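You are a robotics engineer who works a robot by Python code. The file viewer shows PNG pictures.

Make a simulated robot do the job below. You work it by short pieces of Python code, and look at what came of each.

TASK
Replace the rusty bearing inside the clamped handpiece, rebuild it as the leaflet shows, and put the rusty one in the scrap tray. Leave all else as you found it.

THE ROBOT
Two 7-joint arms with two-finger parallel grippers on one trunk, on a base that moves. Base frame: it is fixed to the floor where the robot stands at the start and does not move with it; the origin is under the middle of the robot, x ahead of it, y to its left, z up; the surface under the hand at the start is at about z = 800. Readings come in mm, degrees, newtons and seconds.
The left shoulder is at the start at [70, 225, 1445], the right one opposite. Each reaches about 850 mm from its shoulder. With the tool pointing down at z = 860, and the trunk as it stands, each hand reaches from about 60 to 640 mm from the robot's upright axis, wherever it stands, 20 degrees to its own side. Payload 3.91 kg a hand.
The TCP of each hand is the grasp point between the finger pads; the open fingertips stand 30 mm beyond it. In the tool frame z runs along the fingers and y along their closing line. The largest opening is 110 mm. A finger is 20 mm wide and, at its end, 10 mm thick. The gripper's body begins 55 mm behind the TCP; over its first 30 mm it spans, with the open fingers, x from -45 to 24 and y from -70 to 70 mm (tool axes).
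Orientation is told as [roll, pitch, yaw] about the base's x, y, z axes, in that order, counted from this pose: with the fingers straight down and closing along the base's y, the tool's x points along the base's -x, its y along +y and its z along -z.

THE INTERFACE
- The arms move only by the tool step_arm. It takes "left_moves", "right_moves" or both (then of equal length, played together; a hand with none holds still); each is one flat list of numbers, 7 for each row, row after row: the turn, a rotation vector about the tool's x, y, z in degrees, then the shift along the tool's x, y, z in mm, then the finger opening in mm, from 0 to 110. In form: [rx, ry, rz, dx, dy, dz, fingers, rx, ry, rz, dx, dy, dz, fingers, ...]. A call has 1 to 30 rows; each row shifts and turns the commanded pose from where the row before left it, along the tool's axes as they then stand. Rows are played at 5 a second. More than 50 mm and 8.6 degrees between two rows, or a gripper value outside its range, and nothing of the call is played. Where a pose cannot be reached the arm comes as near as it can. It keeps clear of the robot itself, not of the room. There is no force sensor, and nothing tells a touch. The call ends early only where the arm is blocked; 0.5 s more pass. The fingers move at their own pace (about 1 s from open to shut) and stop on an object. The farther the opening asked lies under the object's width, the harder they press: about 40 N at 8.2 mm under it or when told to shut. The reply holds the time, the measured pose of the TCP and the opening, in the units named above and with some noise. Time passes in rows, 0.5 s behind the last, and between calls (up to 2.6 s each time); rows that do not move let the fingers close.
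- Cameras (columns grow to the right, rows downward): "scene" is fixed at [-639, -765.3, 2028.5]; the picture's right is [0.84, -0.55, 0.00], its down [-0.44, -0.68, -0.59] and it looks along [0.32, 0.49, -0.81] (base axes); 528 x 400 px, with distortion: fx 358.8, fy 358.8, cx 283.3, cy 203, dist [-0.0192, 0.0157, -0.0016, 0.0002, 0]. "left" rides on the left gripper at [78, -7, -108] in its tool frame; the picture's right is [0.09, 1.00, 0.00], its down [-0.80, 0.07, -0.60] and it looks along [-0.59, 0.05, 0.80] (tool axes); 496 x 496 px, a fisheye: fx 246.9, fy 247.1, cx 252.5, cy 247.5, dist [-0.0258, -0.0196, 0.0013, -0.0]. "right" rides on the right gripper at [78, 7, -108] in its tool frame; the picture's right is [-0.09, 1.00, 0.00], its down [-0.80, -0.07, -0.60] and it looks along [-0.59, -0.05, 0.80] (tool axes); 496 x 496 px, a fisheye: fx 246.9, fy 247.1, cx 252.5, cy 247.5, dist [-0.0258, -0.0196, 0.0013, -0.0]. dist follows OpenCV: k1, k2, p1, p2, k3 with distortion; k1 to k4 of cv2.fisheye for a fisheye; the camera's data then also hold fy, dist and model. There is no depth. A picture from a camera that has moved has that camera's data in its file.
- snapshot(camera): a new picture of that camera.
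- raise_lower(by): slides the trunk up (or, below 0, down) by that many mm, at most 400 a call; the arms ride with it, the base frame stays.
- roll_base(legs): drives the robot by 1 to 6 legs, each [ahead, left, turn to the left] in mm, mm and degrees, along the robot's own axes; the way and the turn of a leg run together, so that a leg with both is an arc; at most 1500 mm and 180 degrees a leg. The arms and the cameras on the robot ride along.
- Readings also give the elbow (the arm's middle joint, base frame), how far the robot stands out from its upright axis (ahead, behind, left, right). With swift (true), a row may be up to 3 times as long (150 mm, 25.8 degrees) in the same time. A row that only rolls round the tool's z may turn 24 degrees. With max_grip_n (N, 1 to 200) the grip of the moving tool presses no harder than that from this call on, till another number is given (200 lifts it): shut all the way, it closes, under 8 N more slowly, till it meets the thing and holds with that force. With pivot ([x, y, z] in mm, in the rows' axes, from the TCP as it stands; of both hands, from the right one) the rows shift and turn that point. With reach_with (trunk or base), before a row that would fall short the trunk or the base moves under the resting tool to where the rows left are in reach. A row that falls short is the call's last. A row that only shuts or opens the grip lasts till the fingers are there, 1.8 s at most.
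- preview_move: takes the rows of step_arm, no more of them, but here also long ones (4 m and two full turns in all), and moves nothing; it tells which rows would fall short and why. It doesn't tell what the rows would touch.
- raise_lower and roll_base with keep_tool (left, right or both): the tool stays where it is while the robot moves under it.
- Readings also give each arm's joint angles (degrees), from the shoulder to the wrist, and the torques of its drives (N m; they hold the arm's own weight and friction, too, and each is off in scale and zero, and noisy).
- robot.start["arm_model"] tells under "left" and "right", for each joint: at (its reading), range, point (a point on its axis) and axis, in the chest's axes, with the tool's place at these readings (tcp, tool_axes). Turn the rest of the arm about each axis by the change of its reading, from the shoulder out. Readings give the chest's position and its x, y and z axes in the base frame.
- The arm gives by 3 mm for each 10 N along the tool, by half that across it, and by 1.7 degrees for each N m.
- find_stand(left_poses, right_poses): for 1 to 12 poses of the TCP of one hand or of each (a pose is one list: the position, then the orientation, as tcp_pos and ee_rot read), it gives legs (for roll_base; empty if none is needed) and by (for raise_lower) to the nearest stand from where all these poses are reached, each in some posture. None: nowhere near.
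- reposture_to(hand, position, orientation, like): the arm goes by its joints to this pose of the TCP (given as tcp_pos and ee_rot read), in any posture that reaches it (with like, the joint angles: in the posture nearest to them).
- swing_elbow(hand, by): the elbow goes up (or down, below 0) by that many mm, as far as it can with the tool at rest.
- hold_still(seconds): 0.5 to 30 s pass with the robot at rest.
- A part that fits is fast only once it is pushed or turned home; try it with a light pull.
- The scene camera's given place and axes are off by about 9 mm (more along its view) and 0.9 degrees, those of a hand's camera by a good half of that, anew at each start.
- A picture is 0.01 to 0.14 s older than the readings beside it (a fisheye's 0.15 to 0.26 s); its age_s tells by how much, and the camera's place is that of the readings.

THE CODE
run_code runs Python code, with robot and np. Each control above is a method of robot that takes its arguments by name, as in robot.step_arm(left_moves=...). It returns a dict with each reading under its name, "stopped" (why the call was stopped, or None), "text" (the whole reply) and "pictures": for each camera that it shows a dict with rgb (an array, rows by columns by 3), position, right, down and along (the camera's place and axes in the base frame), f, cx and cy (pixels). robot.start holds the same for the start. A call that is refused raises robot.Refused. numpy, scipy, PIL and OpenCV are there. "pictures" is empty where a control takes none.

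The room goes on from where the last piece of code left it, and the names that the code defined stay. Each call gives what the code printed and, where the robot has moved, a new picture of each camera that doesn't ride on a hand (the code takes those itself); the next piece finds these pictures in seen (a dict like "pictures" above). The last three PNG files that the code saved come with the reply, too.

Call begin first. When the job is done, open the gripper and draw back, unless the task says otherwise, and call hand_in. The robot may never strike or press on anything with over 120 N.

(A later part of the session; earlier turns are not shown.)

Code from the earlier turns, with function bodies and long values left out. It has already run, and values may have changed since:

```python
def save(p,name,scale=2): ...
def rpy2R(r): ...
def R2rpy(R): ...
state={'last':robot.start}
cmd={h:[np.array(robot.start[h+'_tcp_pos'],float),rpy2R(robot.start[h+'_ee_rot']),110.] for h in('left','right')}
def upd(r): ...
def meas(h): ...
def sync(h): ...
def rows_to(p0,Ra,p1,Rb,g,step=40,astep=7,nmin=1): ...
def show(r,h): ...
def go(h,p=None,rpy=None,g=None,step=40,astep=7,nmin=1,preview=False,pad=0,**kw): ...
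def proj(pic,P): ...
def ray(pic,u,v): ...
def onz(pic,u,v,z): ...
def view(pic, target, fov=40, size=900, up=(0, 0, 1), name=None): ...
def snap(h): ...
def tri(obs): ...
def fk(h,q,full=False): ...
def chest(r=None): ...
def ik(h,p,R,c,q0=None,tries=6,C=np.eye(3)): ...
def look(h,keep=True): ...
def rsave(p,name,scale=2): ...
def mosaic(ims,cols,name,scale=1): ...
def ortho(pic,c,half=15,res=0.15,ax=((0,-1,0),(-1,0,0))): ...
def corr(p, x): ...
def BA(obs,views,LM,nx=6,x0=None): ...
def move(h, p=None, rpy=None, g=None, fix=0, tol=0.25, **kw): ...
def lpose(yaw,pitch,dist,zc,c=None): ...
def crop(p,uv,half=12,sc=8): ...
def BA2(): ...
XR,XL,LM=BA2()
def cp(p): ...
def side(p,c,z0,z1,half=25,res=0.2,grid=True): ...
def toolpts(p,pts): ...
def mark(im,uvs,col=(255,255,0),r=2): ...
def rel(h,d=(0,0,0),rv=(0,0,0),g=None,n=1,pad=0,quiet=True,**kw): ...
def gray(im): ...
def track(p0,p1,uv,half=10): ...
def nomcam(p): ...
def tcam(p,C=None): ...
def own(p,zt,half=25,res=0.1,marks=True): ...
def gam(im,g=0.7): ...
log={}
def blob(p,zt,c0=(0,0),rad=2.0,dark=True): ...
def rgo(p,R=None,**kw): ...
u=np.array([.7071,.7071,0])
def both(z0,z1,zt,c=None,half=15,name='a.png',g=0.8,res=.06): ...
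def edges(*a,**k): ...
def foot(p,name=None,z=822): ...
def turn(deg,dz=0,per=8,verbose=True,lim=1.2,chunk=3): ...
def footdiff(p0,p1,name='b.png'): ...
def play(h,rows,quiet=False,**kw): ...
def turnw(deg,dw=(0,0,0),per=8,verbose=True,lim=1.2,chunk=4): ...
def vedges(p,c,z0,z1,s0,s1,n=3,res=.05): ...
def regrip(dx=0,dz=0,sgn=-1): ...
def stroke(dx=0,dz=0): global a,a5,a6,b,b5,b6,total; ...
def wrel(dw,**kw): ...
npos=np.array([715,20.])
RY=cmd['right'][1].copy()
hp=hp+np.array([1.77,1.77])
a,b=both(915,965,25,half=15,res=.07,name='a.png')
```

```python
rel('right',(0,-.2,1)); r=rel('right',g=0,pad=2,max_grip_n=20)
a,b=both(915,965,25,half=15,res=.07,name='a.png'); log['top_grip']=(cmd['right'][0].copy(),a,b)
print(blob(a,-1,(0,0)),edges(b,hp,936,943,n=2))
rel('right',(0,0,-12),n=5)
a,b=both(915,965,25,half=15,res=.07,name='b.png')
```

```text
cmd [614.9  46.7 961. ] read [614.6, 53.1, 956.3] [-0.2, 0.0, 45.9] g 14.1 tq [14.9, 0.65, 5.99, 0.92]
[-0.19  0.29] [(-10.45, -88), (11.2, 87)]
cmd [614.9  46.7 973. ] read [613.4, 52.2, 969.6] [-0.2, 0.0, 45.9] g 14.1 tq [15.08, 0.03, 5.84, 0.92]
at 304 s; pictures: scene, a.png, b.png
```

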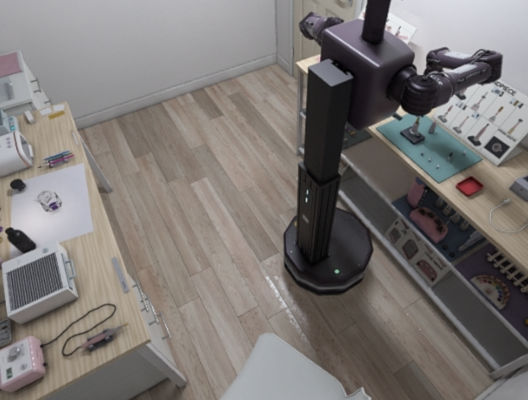

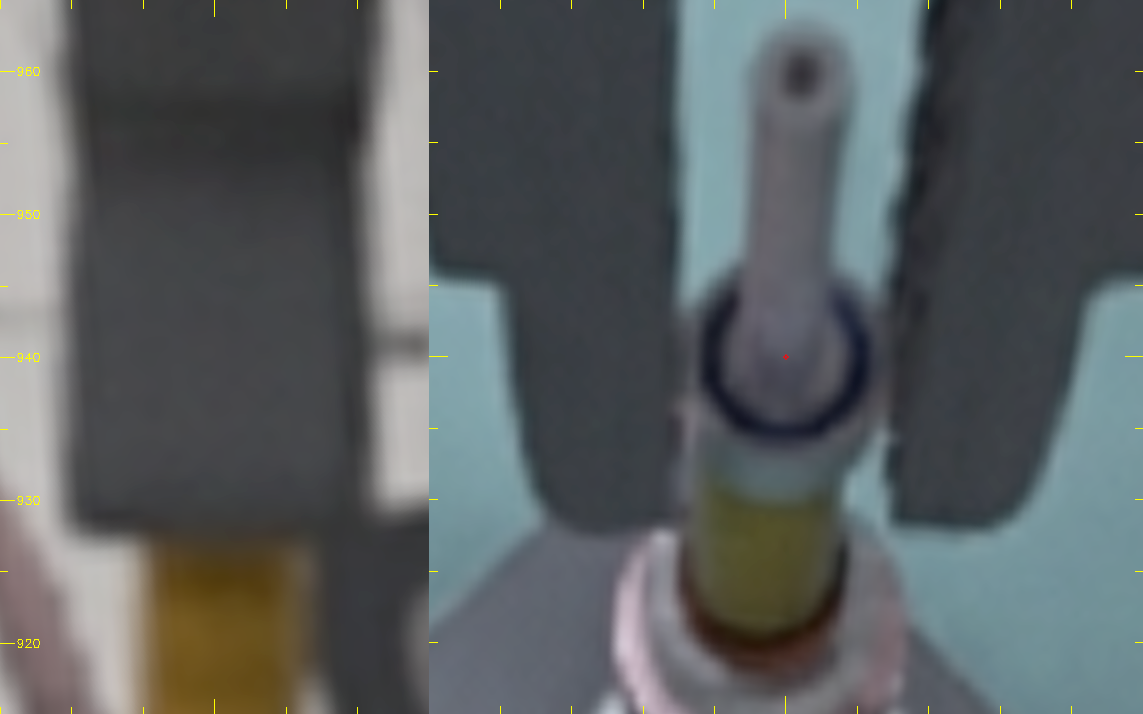

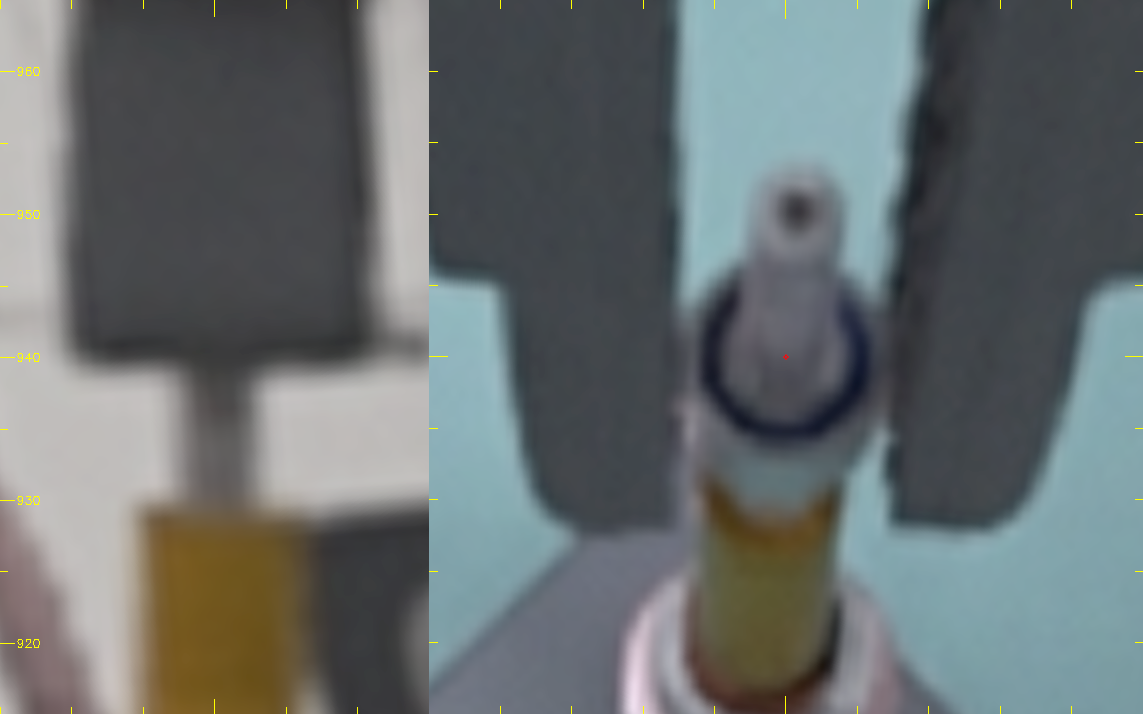

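```python
rel('right',(0,0,-22),n=8)
a,b=both(945,985,25,half=15,res=.06,name='b.png'); log['top_out']=(cmd['right'][0].copy(),a,b)
print(edges(b,hp,968,975,n=2),edges(b,hp,950,957,6,n=2),vedges(b,hp,955,975,5,9,1))
rel('right',(0,0,-20),n=3)
OFF=np.array([2.2,-4.7,2.5])
pB=LM['pB']; pA=LM['pA']; pN=LM['brg']
rgo([pB[0],pB[1],1015],step=30); rgo([pB[0],pB[1],885],step=25)
LH2=(cmd['left'][0].copy(),cmd['left'][1].copy())
P,Rm=lpose(-45,-52,240,905,pB[:2]); print(P)
mid3=LH2[0]+u*((P-LH2[0])@u)*0.6
rows=rows_to(LH2[0],LH2[1],mid3,Rm,110)+rows_to(mid3,Rm,P,Rm,110)
print(robot.preview_move(left_moves=[float(x) for r_ in rows for x in r_])['text'])
```

```text
cmd [614.9  46.7 995. ] read [614.4, 51.8, 992.1] [-0.2, 0.0, 45.9] g 14.1 tq [15.07, 0.73, 5.72, 0.75]
[(-11.05, -100), (11.15, 88)] [(-2.6, -57), (2.3, 25)] [(962.85, 117)]
right t 309.1 pos [559.6, -117.0, 1015.3] rot [-0.1, 0.0, 45.9] grip 14.1 stopped None
right t 311.3 pos [559.2, -117.8, 884.9] rot [-0.2, 0.0, 45.9] grip 14.1 stopped None
[488.8507086  -36.81885016 899.97339945]
every row is in reach
at 311 s; pictures: scene, b.png
```

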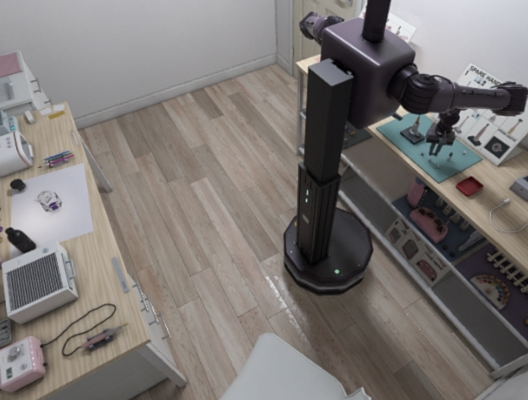

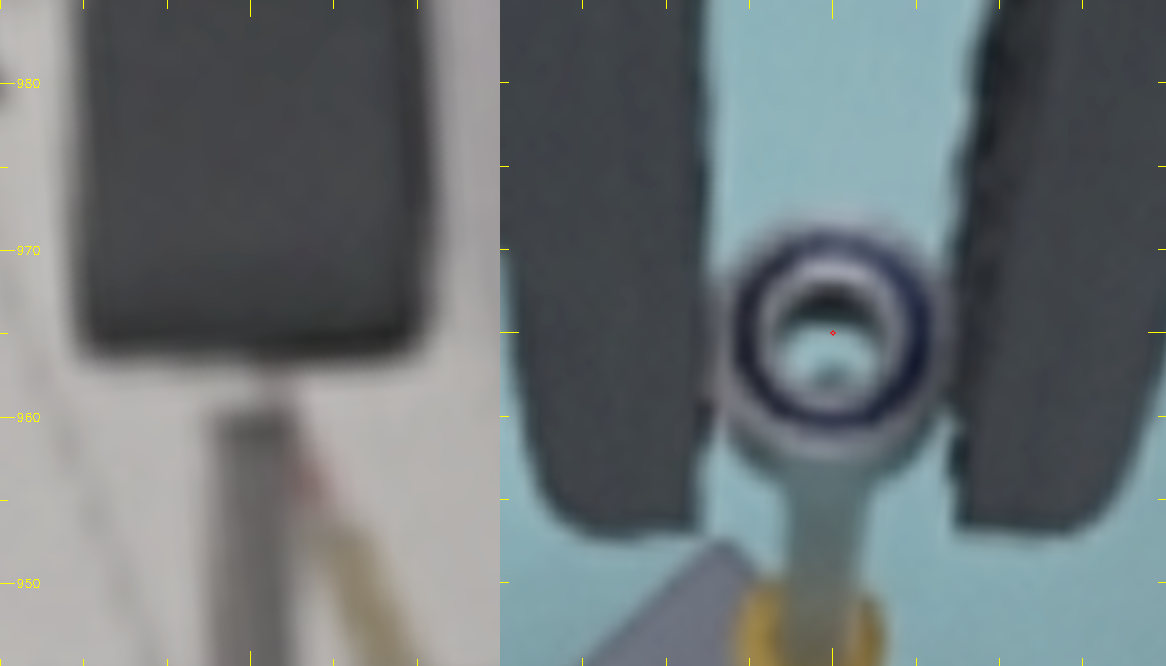

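```python
go('left',mid3,Rm,step=30); go('left',P+[-10,10,25],Rm,step=30); r=go('left',P,Rm,step=20); print(r['left_joint angles'])
LPB=(P.copy(),Rm.copy())
a,b=both(810,870,57,pB,half=15,res=.08)
print(edges(b,pB,858,866,n=2),edges(b,pB,808,816,9,n=2),vedges(b,pB,840,862,-6,6,1))
```

```text
left t 312.7 pos [472.1, 63.9, 965.3] rot [-0.5, -52.1, -44.7] grip 110.1 stopped None
left t 314.5 pos [479.3, -28.3, 927.0] rot [-0.5, -52.1, -44.7] grip 110.1 stopped None
left t 315.3 pos [488.9, -37.3, 902.3] rot [-0.3, -52.1, -44.9] grip 110.1 stopped None
[36.2, 31.8, -103.7, 108.8, 23.7, -41.3, 44.6]
cmd [ 561.7 -122.   887.5] read [560.3, -117.8, 884.1] [-0.1, -0.1, 45.9] g 14.1 tq [12.95, 0.95, 5.46, 2.81]
[(-15.85, 119), (12.65, 113)] [(1.35, -10), (2.35, -13)] [(852.7, 89)]
at 316 s; pictures: scene, a.png
```

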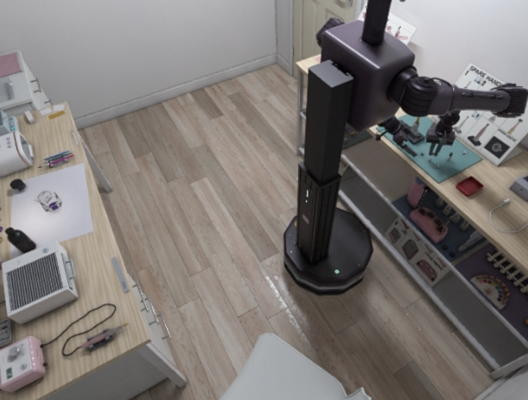

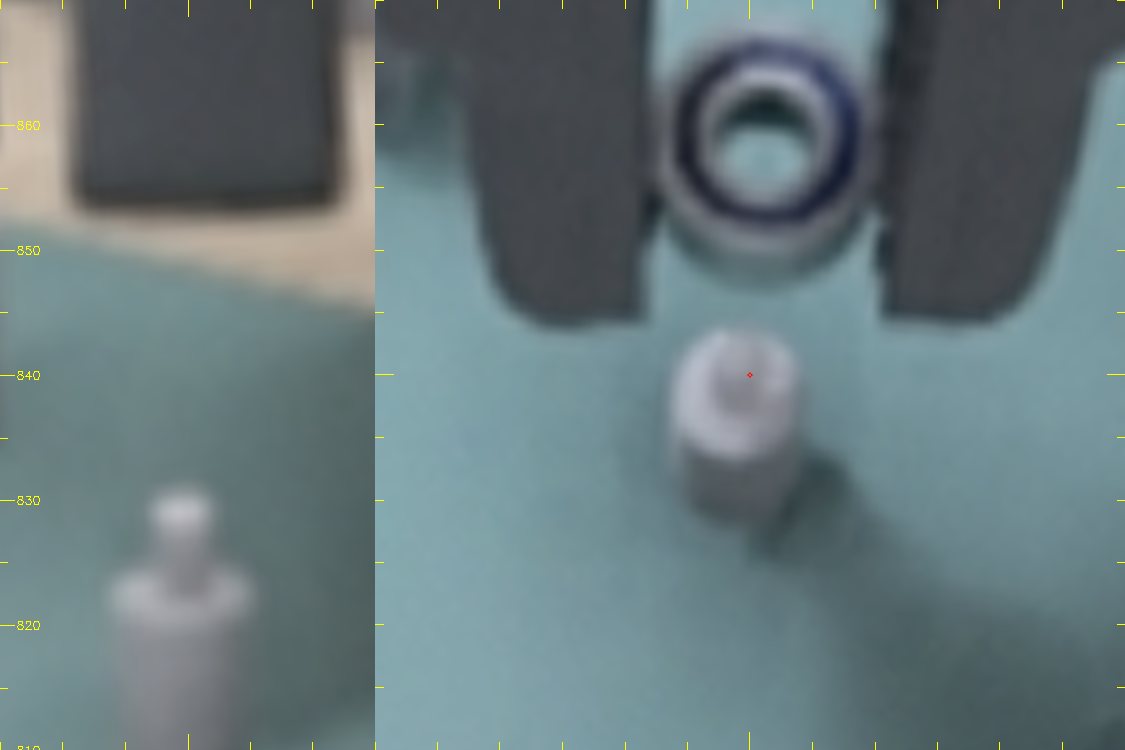

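```python
rel('right',(-1.8,.8,21.5),n=7)
a,b=both(810,850,41,pB,half=15,res=.06)
print(edges(b,pB,834,842,14,n=2),edges(b,pB,820,824,9,n=2),vedges(b,pB,825,840,4,9,1))
```

```text
cmd [ 562.3 -120.2  866. ] read [560.9, -114.7, 862.4] [-0.1, -0.1, 45.9] g 14.1 tq [13.49, 1.13, 5.3, 2.15]
[(-12.75, -27), (9.45, 15)] [(1.3, 17), (5.3, -21)] [(828.65, 13)]
at 318 s; pictures: scene, a.png
```

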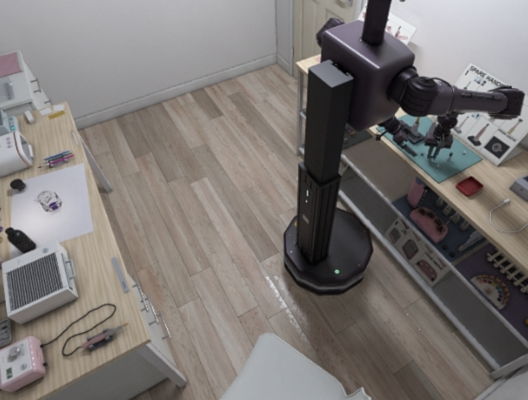

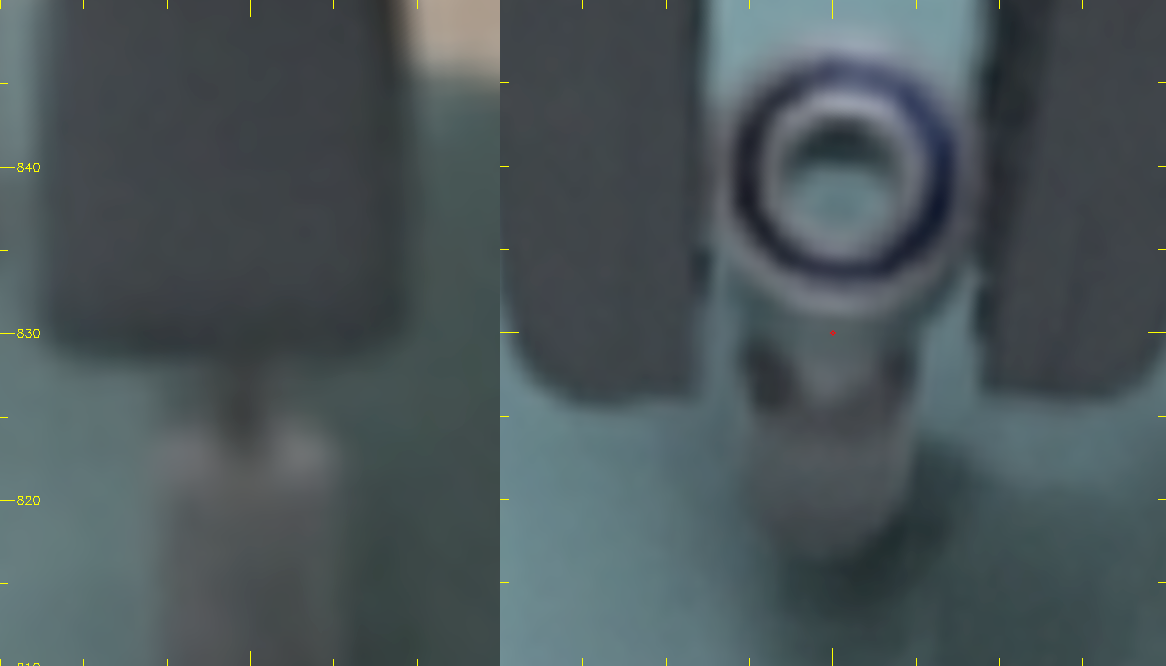

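```python
rel('right',(1.1,.1,1),n=3)
a,b=both(810,850,40,pB,half=15,res=.06)
print(edges(b,pB,834,842,14,n=2),edges(b,pB,820,824,9,n=4),vedges(b,pB,822,840,4,8,1))
```

```text
cmd [ 561.5 -120.9  865. ] read [561.2, -115.5, 862.3] [-0.1, -0.1, 45.9] g 14.1 tq [13.29, 0.7, 5.7, 2.64]
[(-12.15, -25), (10.35, 20)] [(-3.85, -6), (-1.85, -21), (1.2, 21), (4.5, -19)] [(827.8, 21)]
at 320 s; pictures: scene, a.png
```

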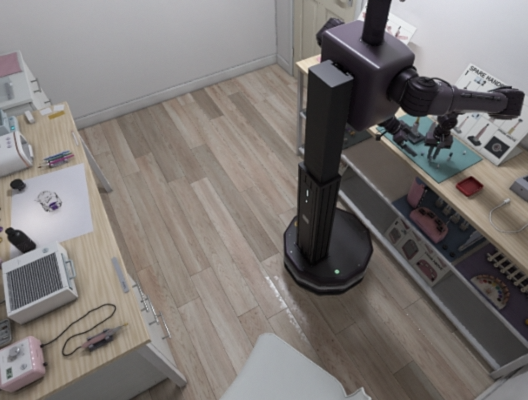

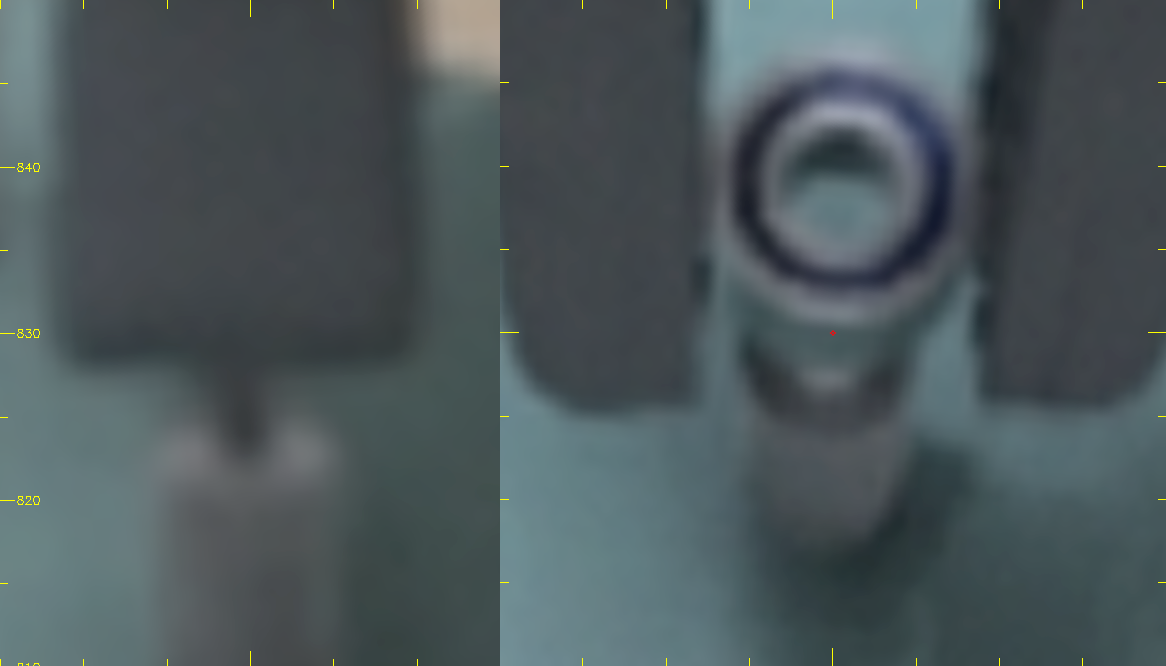

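```python
rel('right',(.5,.1,2),n=2); rel('right',(0,0,7),n=5)
a,b=both(810,850,25,pB,half=15,res=.06)
print(edges(b,pB,828,838,14,n=2),vedges(b,pB,812,835,4,8,1))
```

```text
cmd [ 561.1 -121.2  856. ] read [559.4, -115.5, 853.4] [-0.1, -0.1, 45.9] g 14.1 tq [13.29, 0.82, 5.04, 2.83]
[(-11.1, -29), (11.3, 13)] [(819.65, -7)]
at 322 s; pictures: scene, a.png
```

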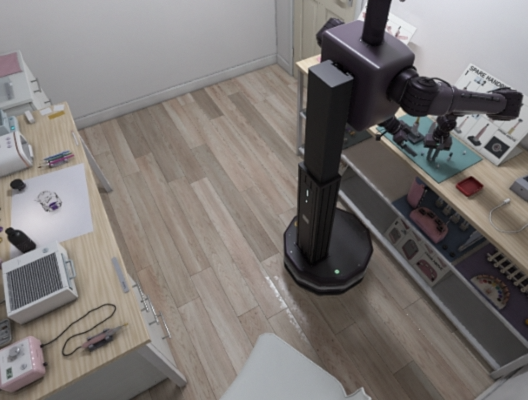

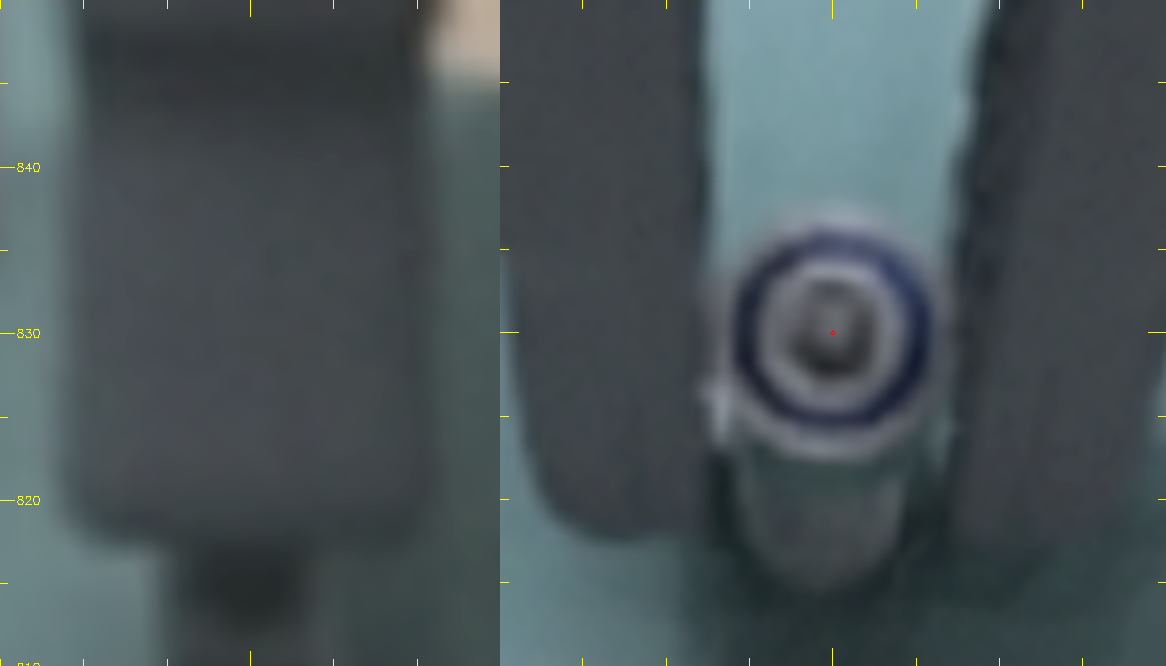

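```python
log['top_park']=(cmd['right'][0].copy(),a,b)
rel('right',g=24,pad=3); a,b=both(810,850,25,pB,half=15,res=.06,name='b.png'); log['top_park_open']=(a,b)
rel('right',(0,0,-30),n=5)
a,b=both(810,850,55,pB,half=15,res=.06)
```

```text
cmd [ 561.1 -121.2  856. ] read [560.0, -117.4, 852.4] [-0.1, 0.0, 45.9] g 23.7 tq [13.5, 0.51, 5.0, 2.46]
cmd [ 561.1 -121.2  886. ] read [560.5, -116.0, 882.6] [-0.1, 0.0, 45.9] g 23.7 tq [12.74, 0.37, 5.27, 2.29]
at 326 s; pictures: scene, b.png, a.png
```

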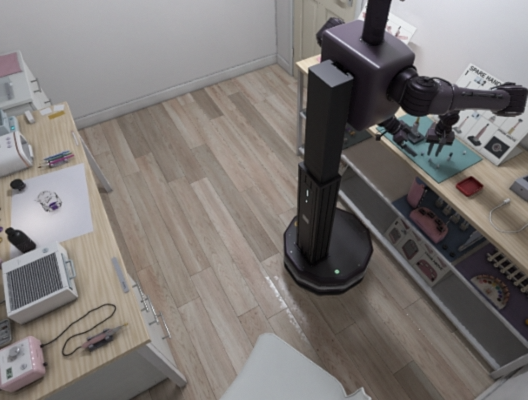

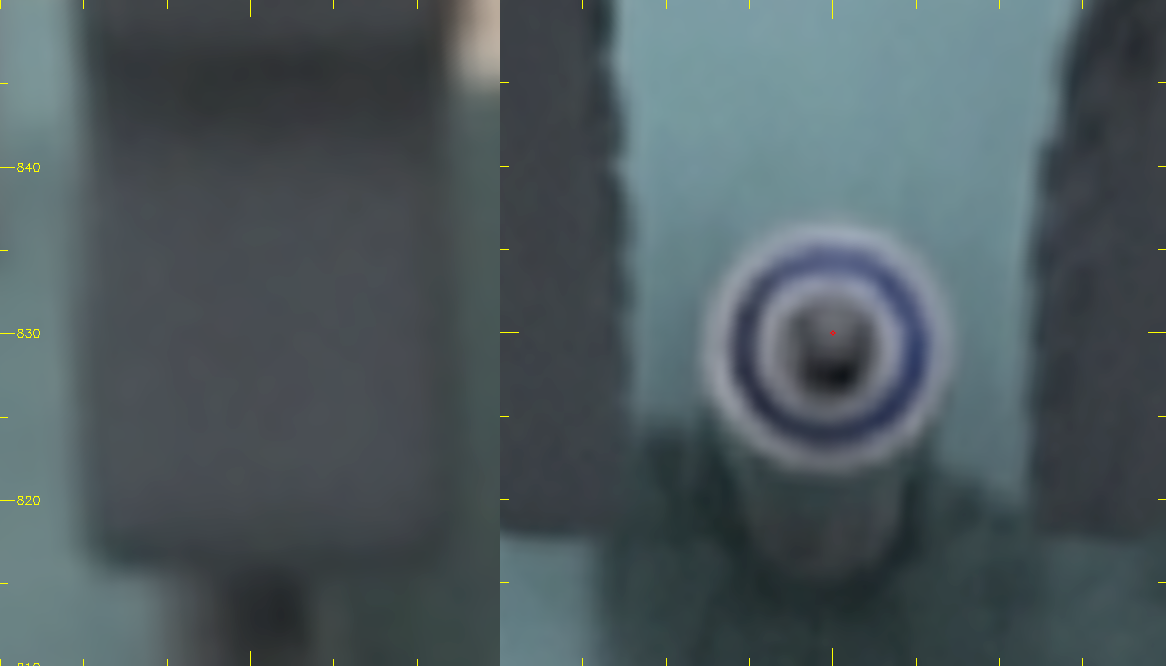

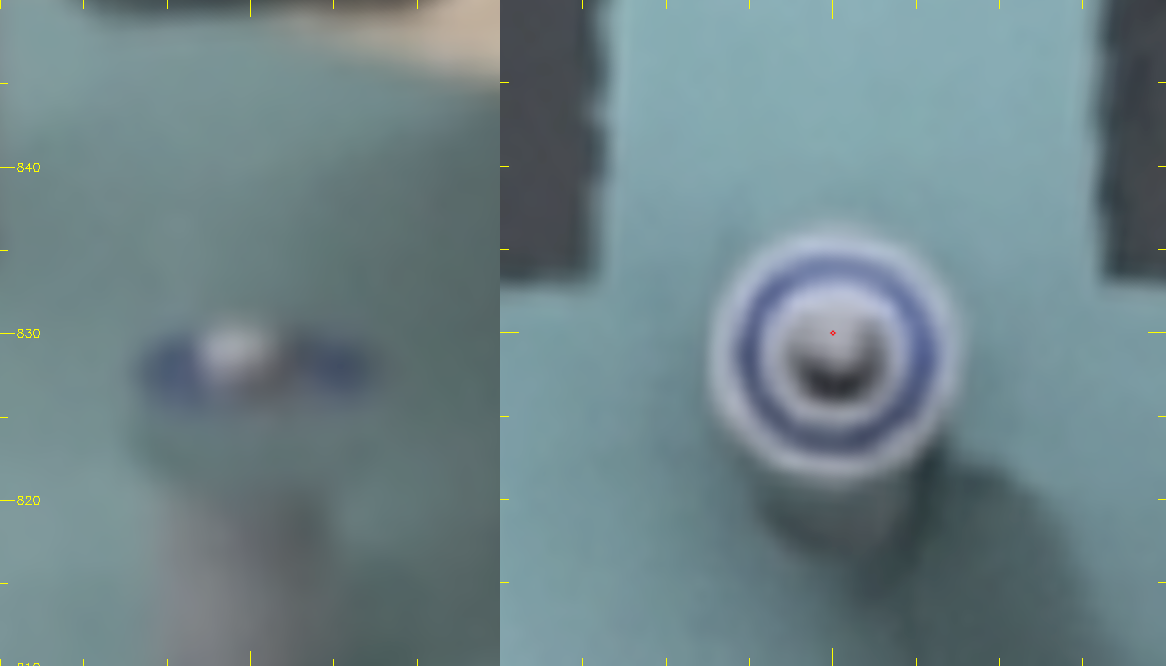

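```python
def left_to_hp():
    go('left',cmd['left'][0]+[-10,10,25],cmd['left'][1],step=30,quiet=True); go('left',mid3,LPB[1],step=30,quiet=True); go('left',LH2[0],LH2[1],step=30)
def left_to(P,Rm):
    go('left',mid3,Rm,step=30,quiet=True); go('left',P+[-10,10,25],Rm,step=30,quiet=True); go('left',P,Rm,step=20)
HC=np.array([614.9,46.7])
def right_to_hp(z=1001,g=None):
    p=cmd['right'][0]; go('right',[p[0],p[1],1030],RY,step=30,g=g,quiet=True); go('right',[HC[0],HC[1],1030],RY,step=25,quiet=True); go('right',[HC[0],HC[1],z],RY,step=12)
left_to_hp(); right_to_hp(g=22)
a,b=both(925,985,38,half=15,res=.08,name='a.png')
print(blob(a,38.5,(0,0)),edges(b,hp,975,982,n=2),edges(b,hp,936,943,8,n=2),vedges(b,hp,962,980,-8,-4,2),vedges(b,hp,955,964,-1.5,1,1))
```

```text
left t 330.1 pos [537.6, 132.0, 964.6] rot [-0.3, -57.9, -45.0] grip 110.1 stopped None
right t 335.6 pos [613.9, 52.6, 998.2] rot [-0.2, 0.0, 45.9] grip 21.9 stopped None
cmd [ 614.9   46.7 1001. ] read [614.0, 52.5, 998.2] [-0.2, 0.0, 45.9] g 21.9 tq [14.56, 1.05, 6.2, 0.61]
[ 1.27 -0.1 ] [(-12.65, -106), (10.05, 78)] [(-3.05, -52), (2.2, 61)] [(969.05, 84), (968.15, 97)] [(960.65, -62)]
at 336 s; pictures: scene, a.png
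```

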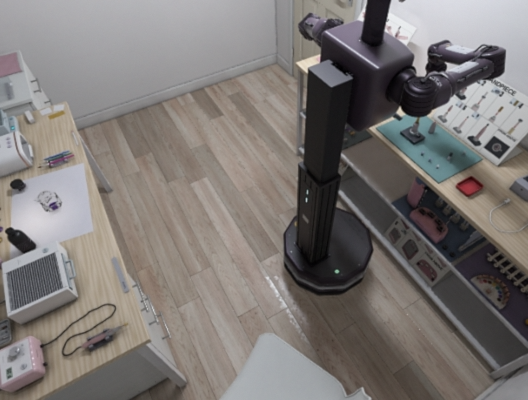

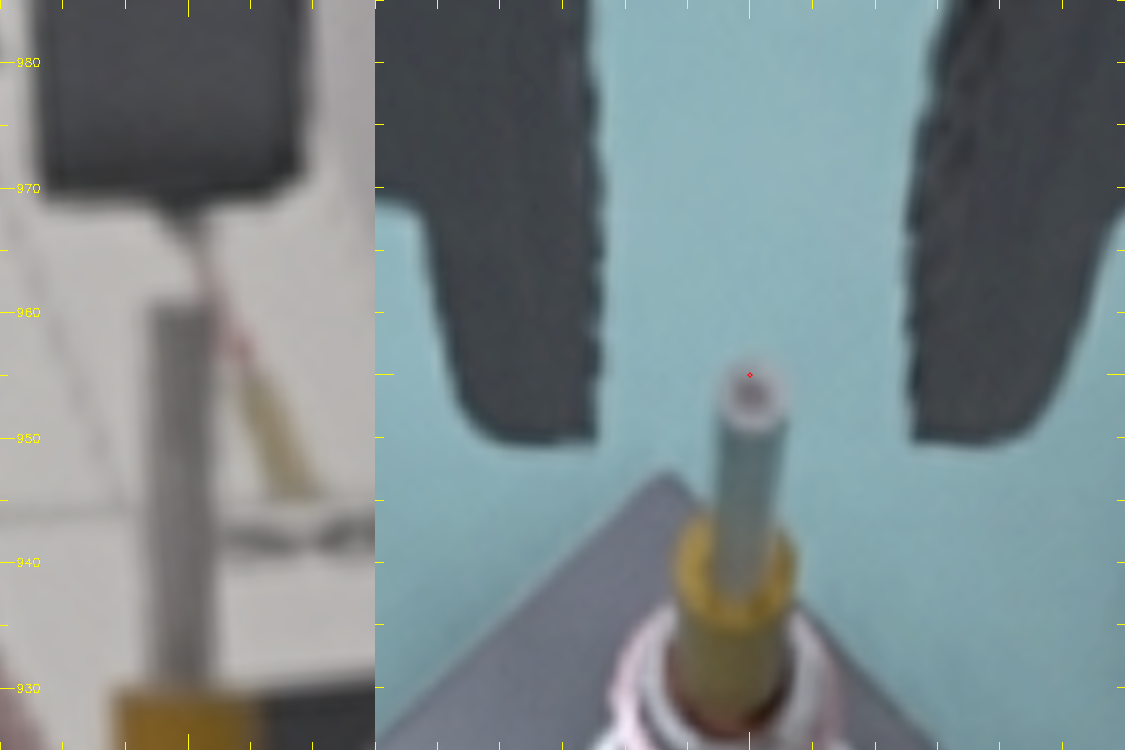

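```python
rel('right',(.9,-.1,9),n=3); rel('right',(0,0,47),n=10)
a,b=both(895,945,14,half=15,res=.07,name='a.png')
print(blob(a,-17.5,(0,0)),edges(b,hp,932,938,n=2),edges(b,hp,905,908,8,n=2),vedges(b,hp,905,920,-3,3,2))
```

```text
cmd [614.3  46.  945. ] read [613.1, 52.1, 942.4] [-0.2, 0.0, 45.9] g 21.9 tq [15.38, 0.61, 6.1, 0.6]
[-0.07 -0.33] [(-10.7, -120), (10.45, 122)] [(-6.4, -38), (5.65, 106)] [(910.1, -14), (909.15, -15)]
at 340 s; pictures: scene, a.png
```

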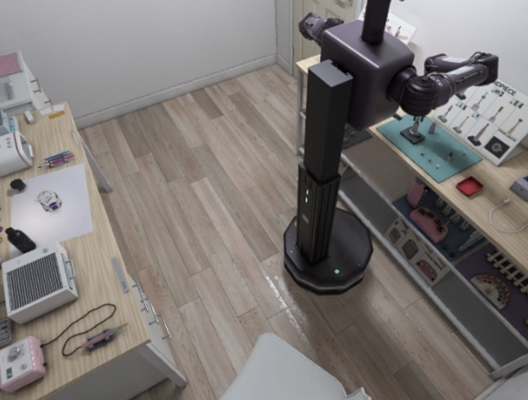

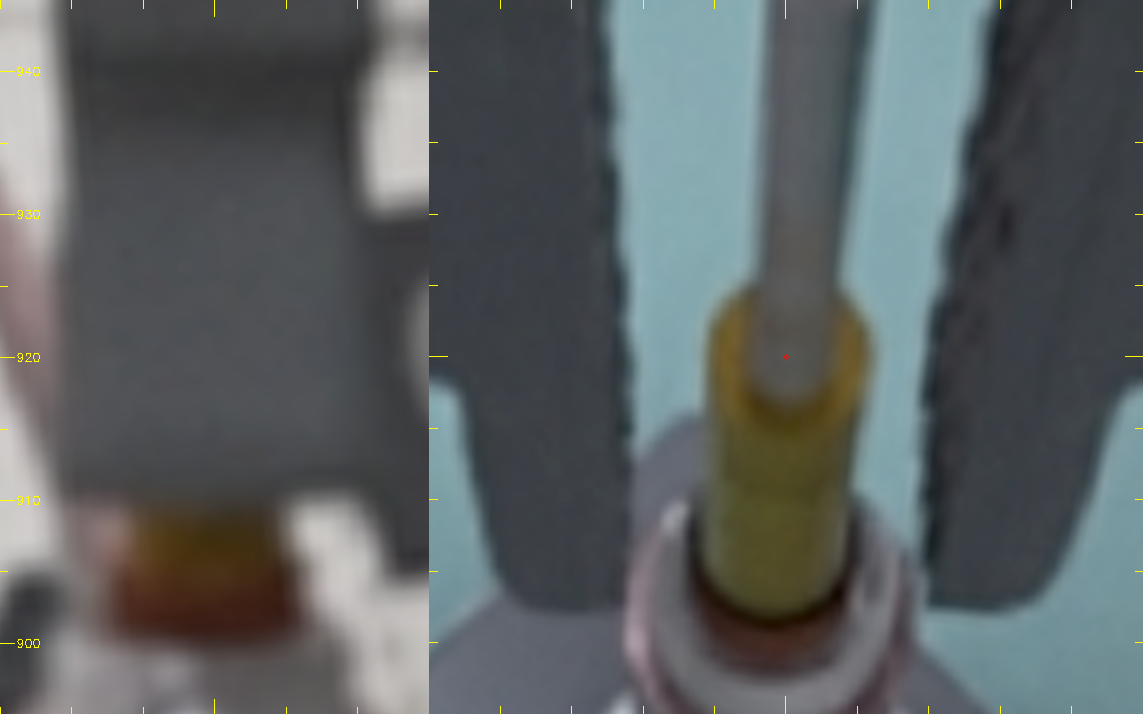

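```python
rel('right',(0,-.2,0)); rel('right',g=0,pad=2,max_grip_n=20)
a,b=both(895,945,14,half=15,res=.07,name='a.png'); log['sp_grip']=(cmd['right'][0].copy(),a,b); b8=b
rel('right',(0,0,-20),n=8)
a,b=both(895,945,14,half=15,res=.07,name='a.png'); footdiff(b8,b)
```

```text
cmd [614.5  45.8 945. ] read [612.9, 51.8, 942.2] [0.0, 0.0, 45.9] g 11.0 tq [14.7, 0.26, 5.37, 1.35]
cmd [614.5  45.8 965. ] read [613.7, 51.2, 962.0] [0.0, 0.0, 45.9] g 11.0 tq [14.8, 0.27, 6.01, 1.08]
at 345 s; pictures: scene, a.png, b.png
```

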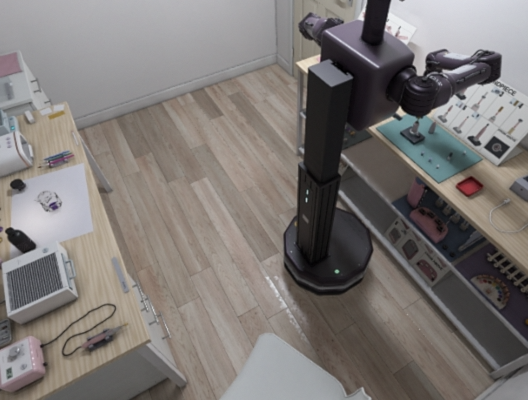

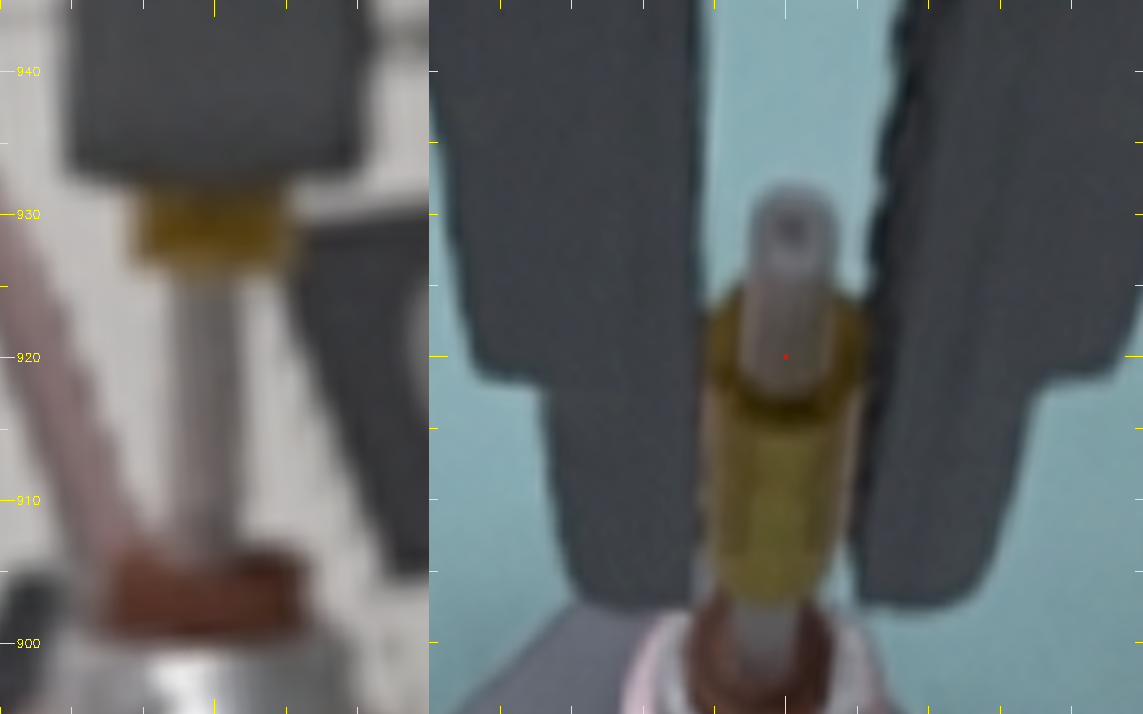

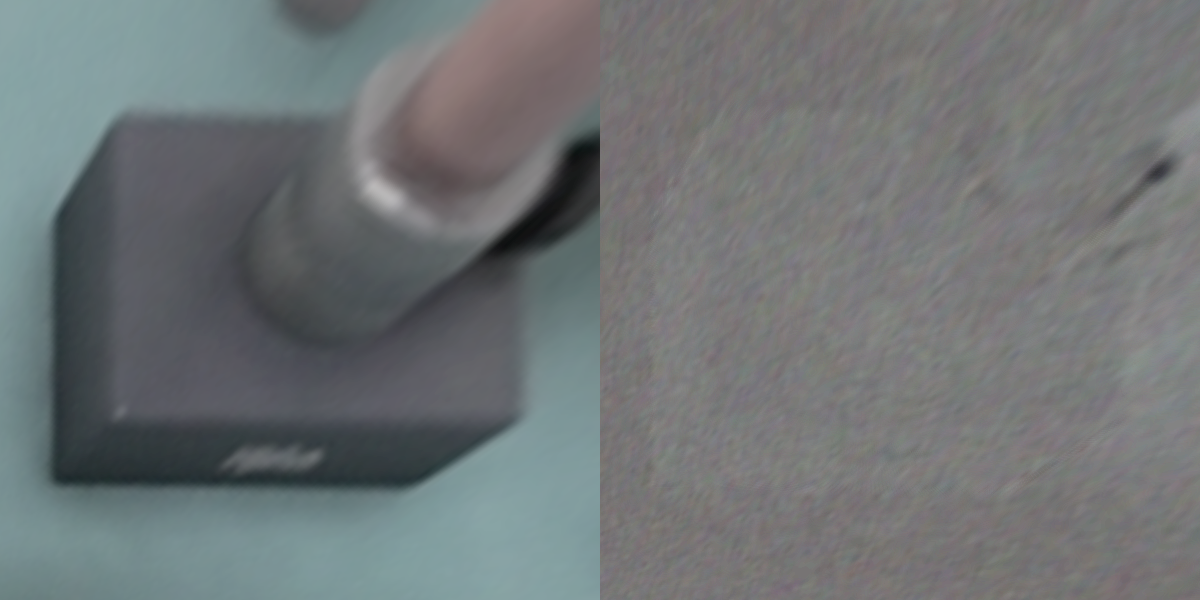

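```python
rel('right',(0,0,-38),n=12)
a,b=both(945,985,14,half=15,res=.06,name='b.png'); log['sp_out']=(cmd['right'][0].copy(),a,b)
print(edges(b,hp,975,982,n=2),edges(b,hp,965,969,9,n=2),edges(b,hp,950,957,6,n=2))
rel('right',(0,0,-20),n=3)
OFFP=log['top_park'][0]-np.r_[pB[:2],852.5]; print(OFFP)
def pgo(p,z,**kw): return go('right',np.r_[p[:2],z]+OFFP,RY,**kw)
pgo(pA,1020,step=30); pgo(pA,880,step=25)
P,Rm=lpose(-45,-52,240,905,pA[:2]); LPA=(P.copy(),Rm.copy())
rows=rows_to(LH2[0],LH2[1],mid3,Rm,110)+rows_to(mid3,Rm,P,Rm,110)
t=robot.preview_move(left_moves=[float(x) for r_ in rows for x in r_])['text']; print(t)
if 'every row is in reach' in t:
    left_to(P,Rm); print(state['last']['left_joint angles'])
    a,b=both(810,860,58,pA,half=15,res=.07)
```

```text
cmd [ 614.5   45.8 1003. ] read [612.7, 52.6, 1000.7] [-0.1, 0.1, 45.9] g 11.0 tq [14.77, 0.36, 6.1, 0.5]
[(-11.0, -96), (11.1, 87)] [(-6.2, -92), (5.7, 109)] [(-3.15, -63), (1.95, 58)]
[ 1.62105626 -3.86046194  3.5       ]
right t 352.3 pos [557.6, -162.4, 1021.2] rot [-0.1, 0.0, 46.0] grip 11.0 stopped None
right t 354.0 pos [559.1, -164.0, 881.3] rot [0.0, 0.0, 46.0] grip 11.0 stopped None
every row is in reach
left t 358.6 pos [485.8, -87.0, 902.4] rot [-0.6, -52.0, -44.8] grip 110.1 stopped None
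[35.3, 23.0, -102.5, 103.3, 23.1, -44.8, 44.9]
cmd [ 559.9 -170.8  883.5] read [558.3, -165.1, 881.6] [0.0, 0.0, 46.1] g 11.0 tq [12.59, 0.71, 5.69, 2.49]
at 359 s; pictures: scene, b.png, a.png
```

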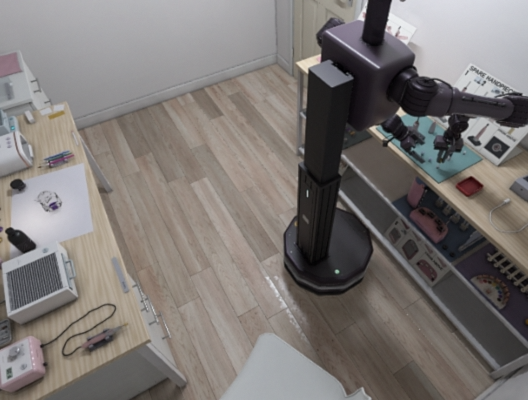

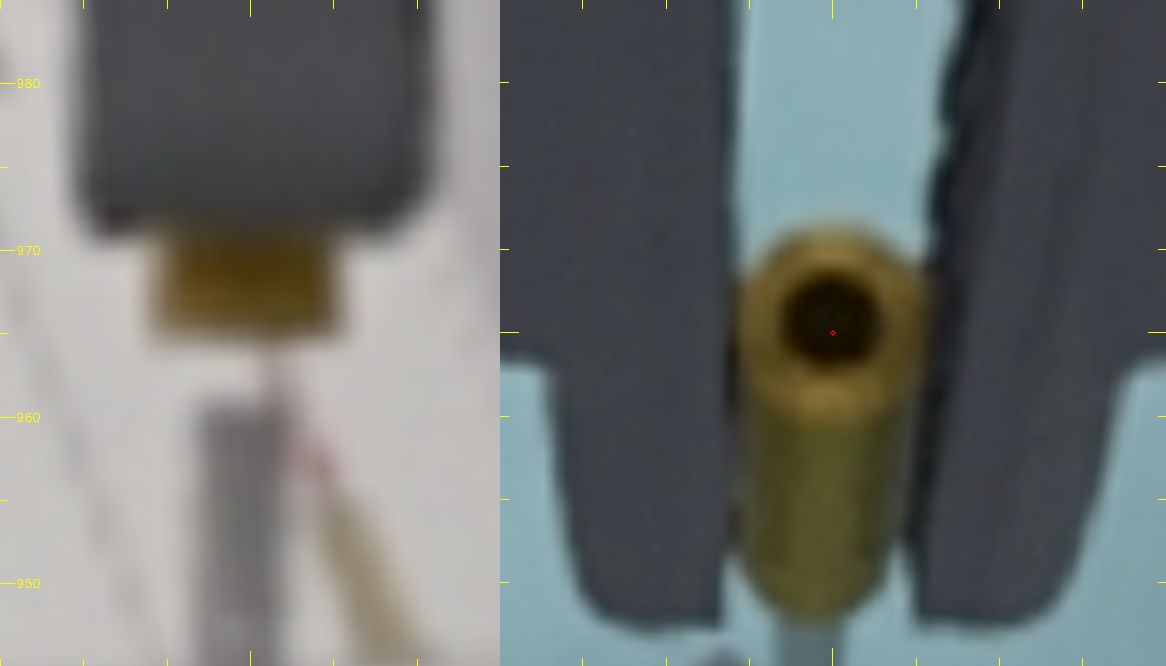

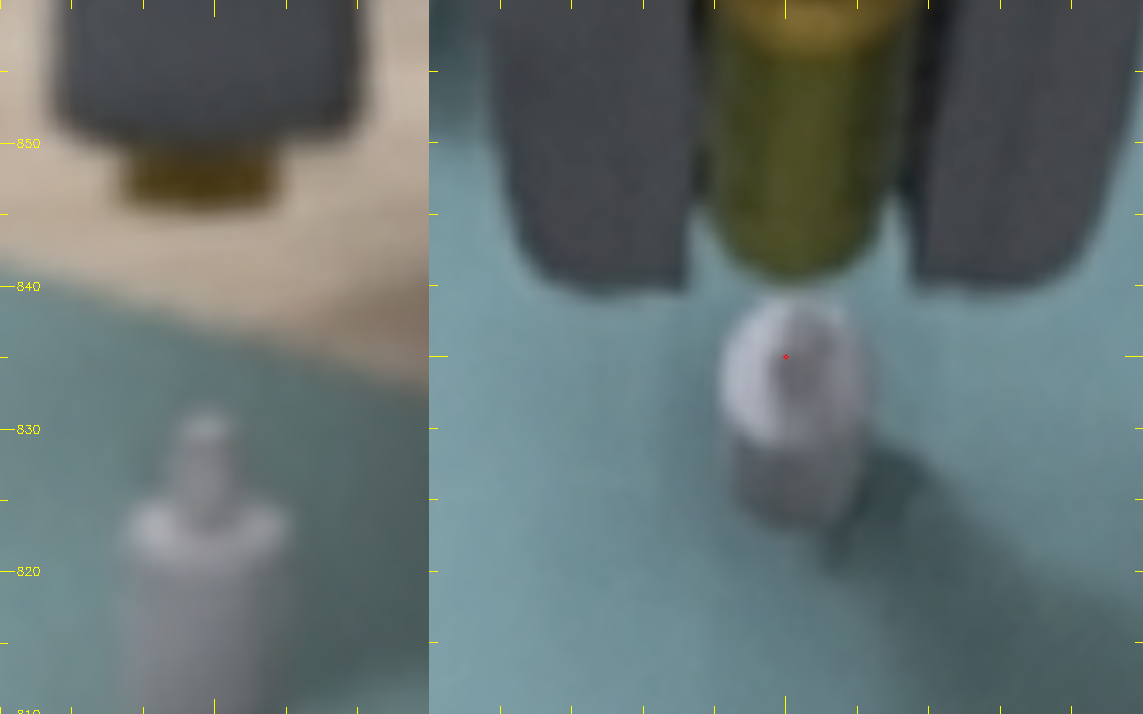

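```python
rel('right',(.4,-.65,13.5),n=6)
a,b=both(810,850,45,pA,half=15,res=.06)
```

```text
cmd [ 560.1 -171.5  870. ] read [559.3, -166.2, 869.2] [0.0, 0.0, 46.0] g 11.0 tq [12.69, 1.25, 4.88, 2.99]
at 361 s; pictures: scene, a.png
```

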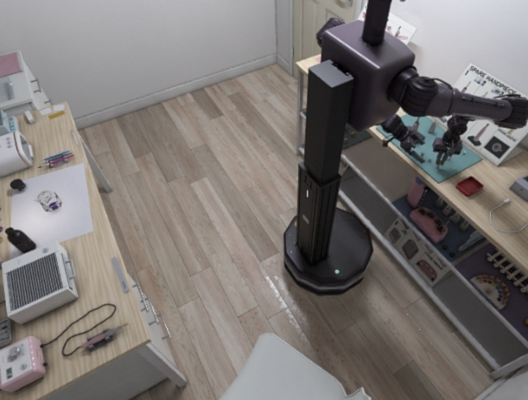

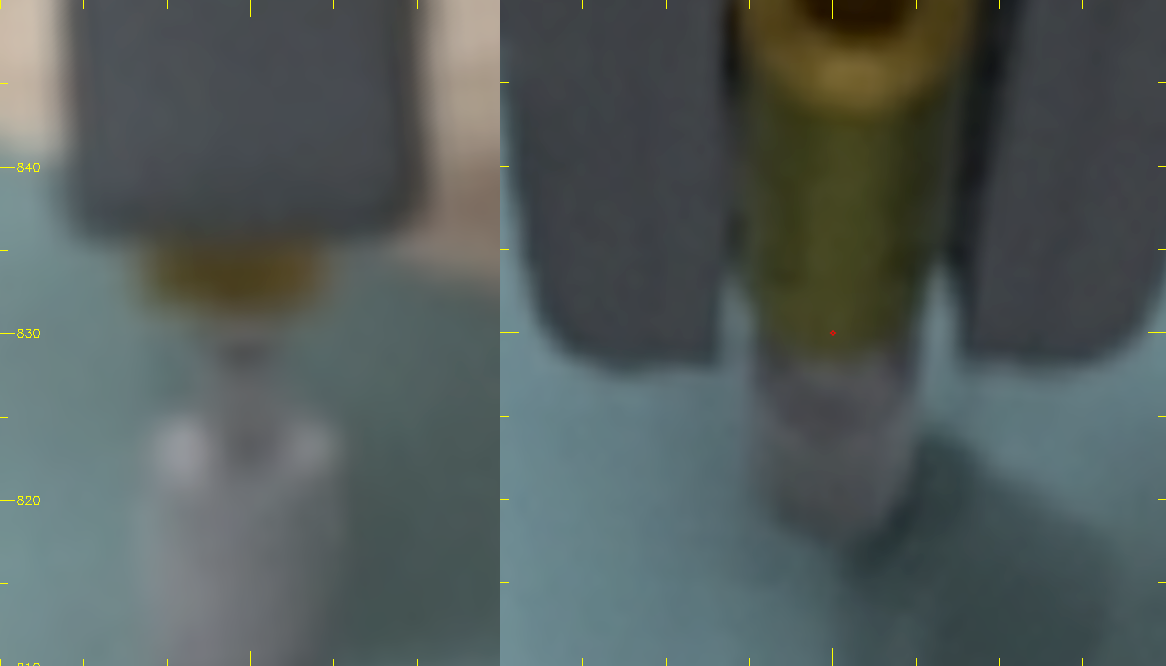

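```python
rel('right',(.6,-.2,1.5),n=2); rel('right',(0,0,7.7),n=5)
a,b=both(810,850,36,pA,half=15,res=.06)
```

```text
cmd [ 559.8 -172.1  860.8] read [557.8, -165.9, 859.0] [0.0, 0.0, 45.9] g 11.0 tq [12.3, 1.56, 5.18, 2.84]
at 364 s; pictures: scene, a.png
```

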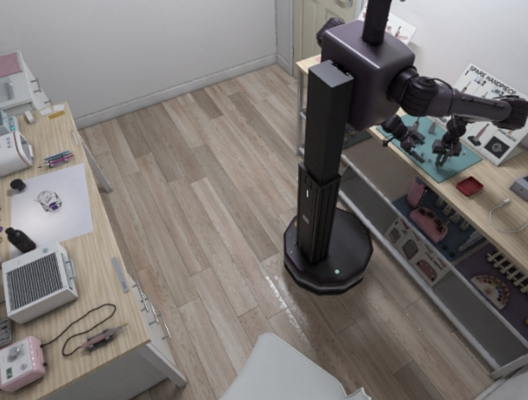

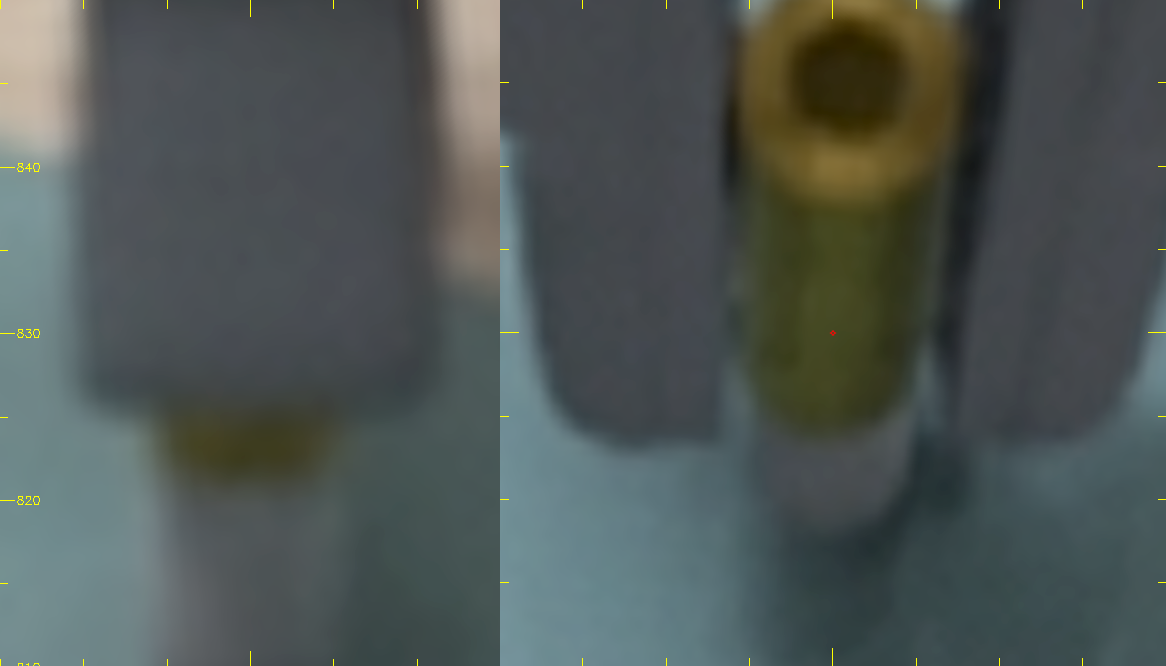

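```python
log['sp_park']=(cmd['right'][0].copy(),a,b)
rel('right',g=22,pad=3); a,b=both(810,850,14,pA,half=15,res=.06,name='b.png'); log['sp_park_open']=(a,b)
rel('right',(0,0,-35),n=5)
a,b=both(810,860,49,pA,half=15,res=.07,name='b.png')
left_to_hp(); HC=log['sp_out'][0][:2]; right_to_hp(g=24)
a,b=both(925,985,38.5,half=15,res=.08,name='a.png')
print(blob(a,38.5,(0,0)),edges(b,hp,975,982,n=2),edges(b,hp,936,943,8,n=2),vedges(b,hp,962,980,-8,-4,2),vedges(b,hp,955,964,-1.5,1,1))
print('rusty top/bottom',vedges(b,hp,896,910,4,5.5,3))
```

```text
cmd [ 559.8 -172.1  860.8] read [557.9, -166.1, 859.1] [0.1, 0.0, 45.9] g 22.2 tq [12.55, 0.72, 5.31, 3.06]
cmd [ 559.8 -172.1  895.8] read [558.3, -168.1, 894.3] [0.1, -0.1, 46.0] g 22.2 tq [12.43, 1.05, 5.47, 2.79]
left t 372.5 pos [537.6, 132.1, 965.1] rot [-0.4, -57.9, -45.0] grip 110.1 stopped None
right t 378.1 pos [612.5, 53.8, 1000.3] rot [-0.1, 0.1, 45.8] grip 24.3 stopped None
cmd [ 614.5   45.8 1001. ] read [612.4, 53.7, 1000.5] [0.0, 0.0, 46.0] g 24.3 tq [15.7, 1.56, 6.21, 0.8]
[ 0.59 -0.53] [(-10.25, -119), (12.15, 96)] [(-2.3, -50), (3.05, 57)] [(969.55, 97), (968.65, 84)] [(960.9, -88)]
rusty top/bottom [(907.95, -64), (907.1, -93), (899.8, 32)]
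at 379 s; pictures: scene, b.png, a.png
```

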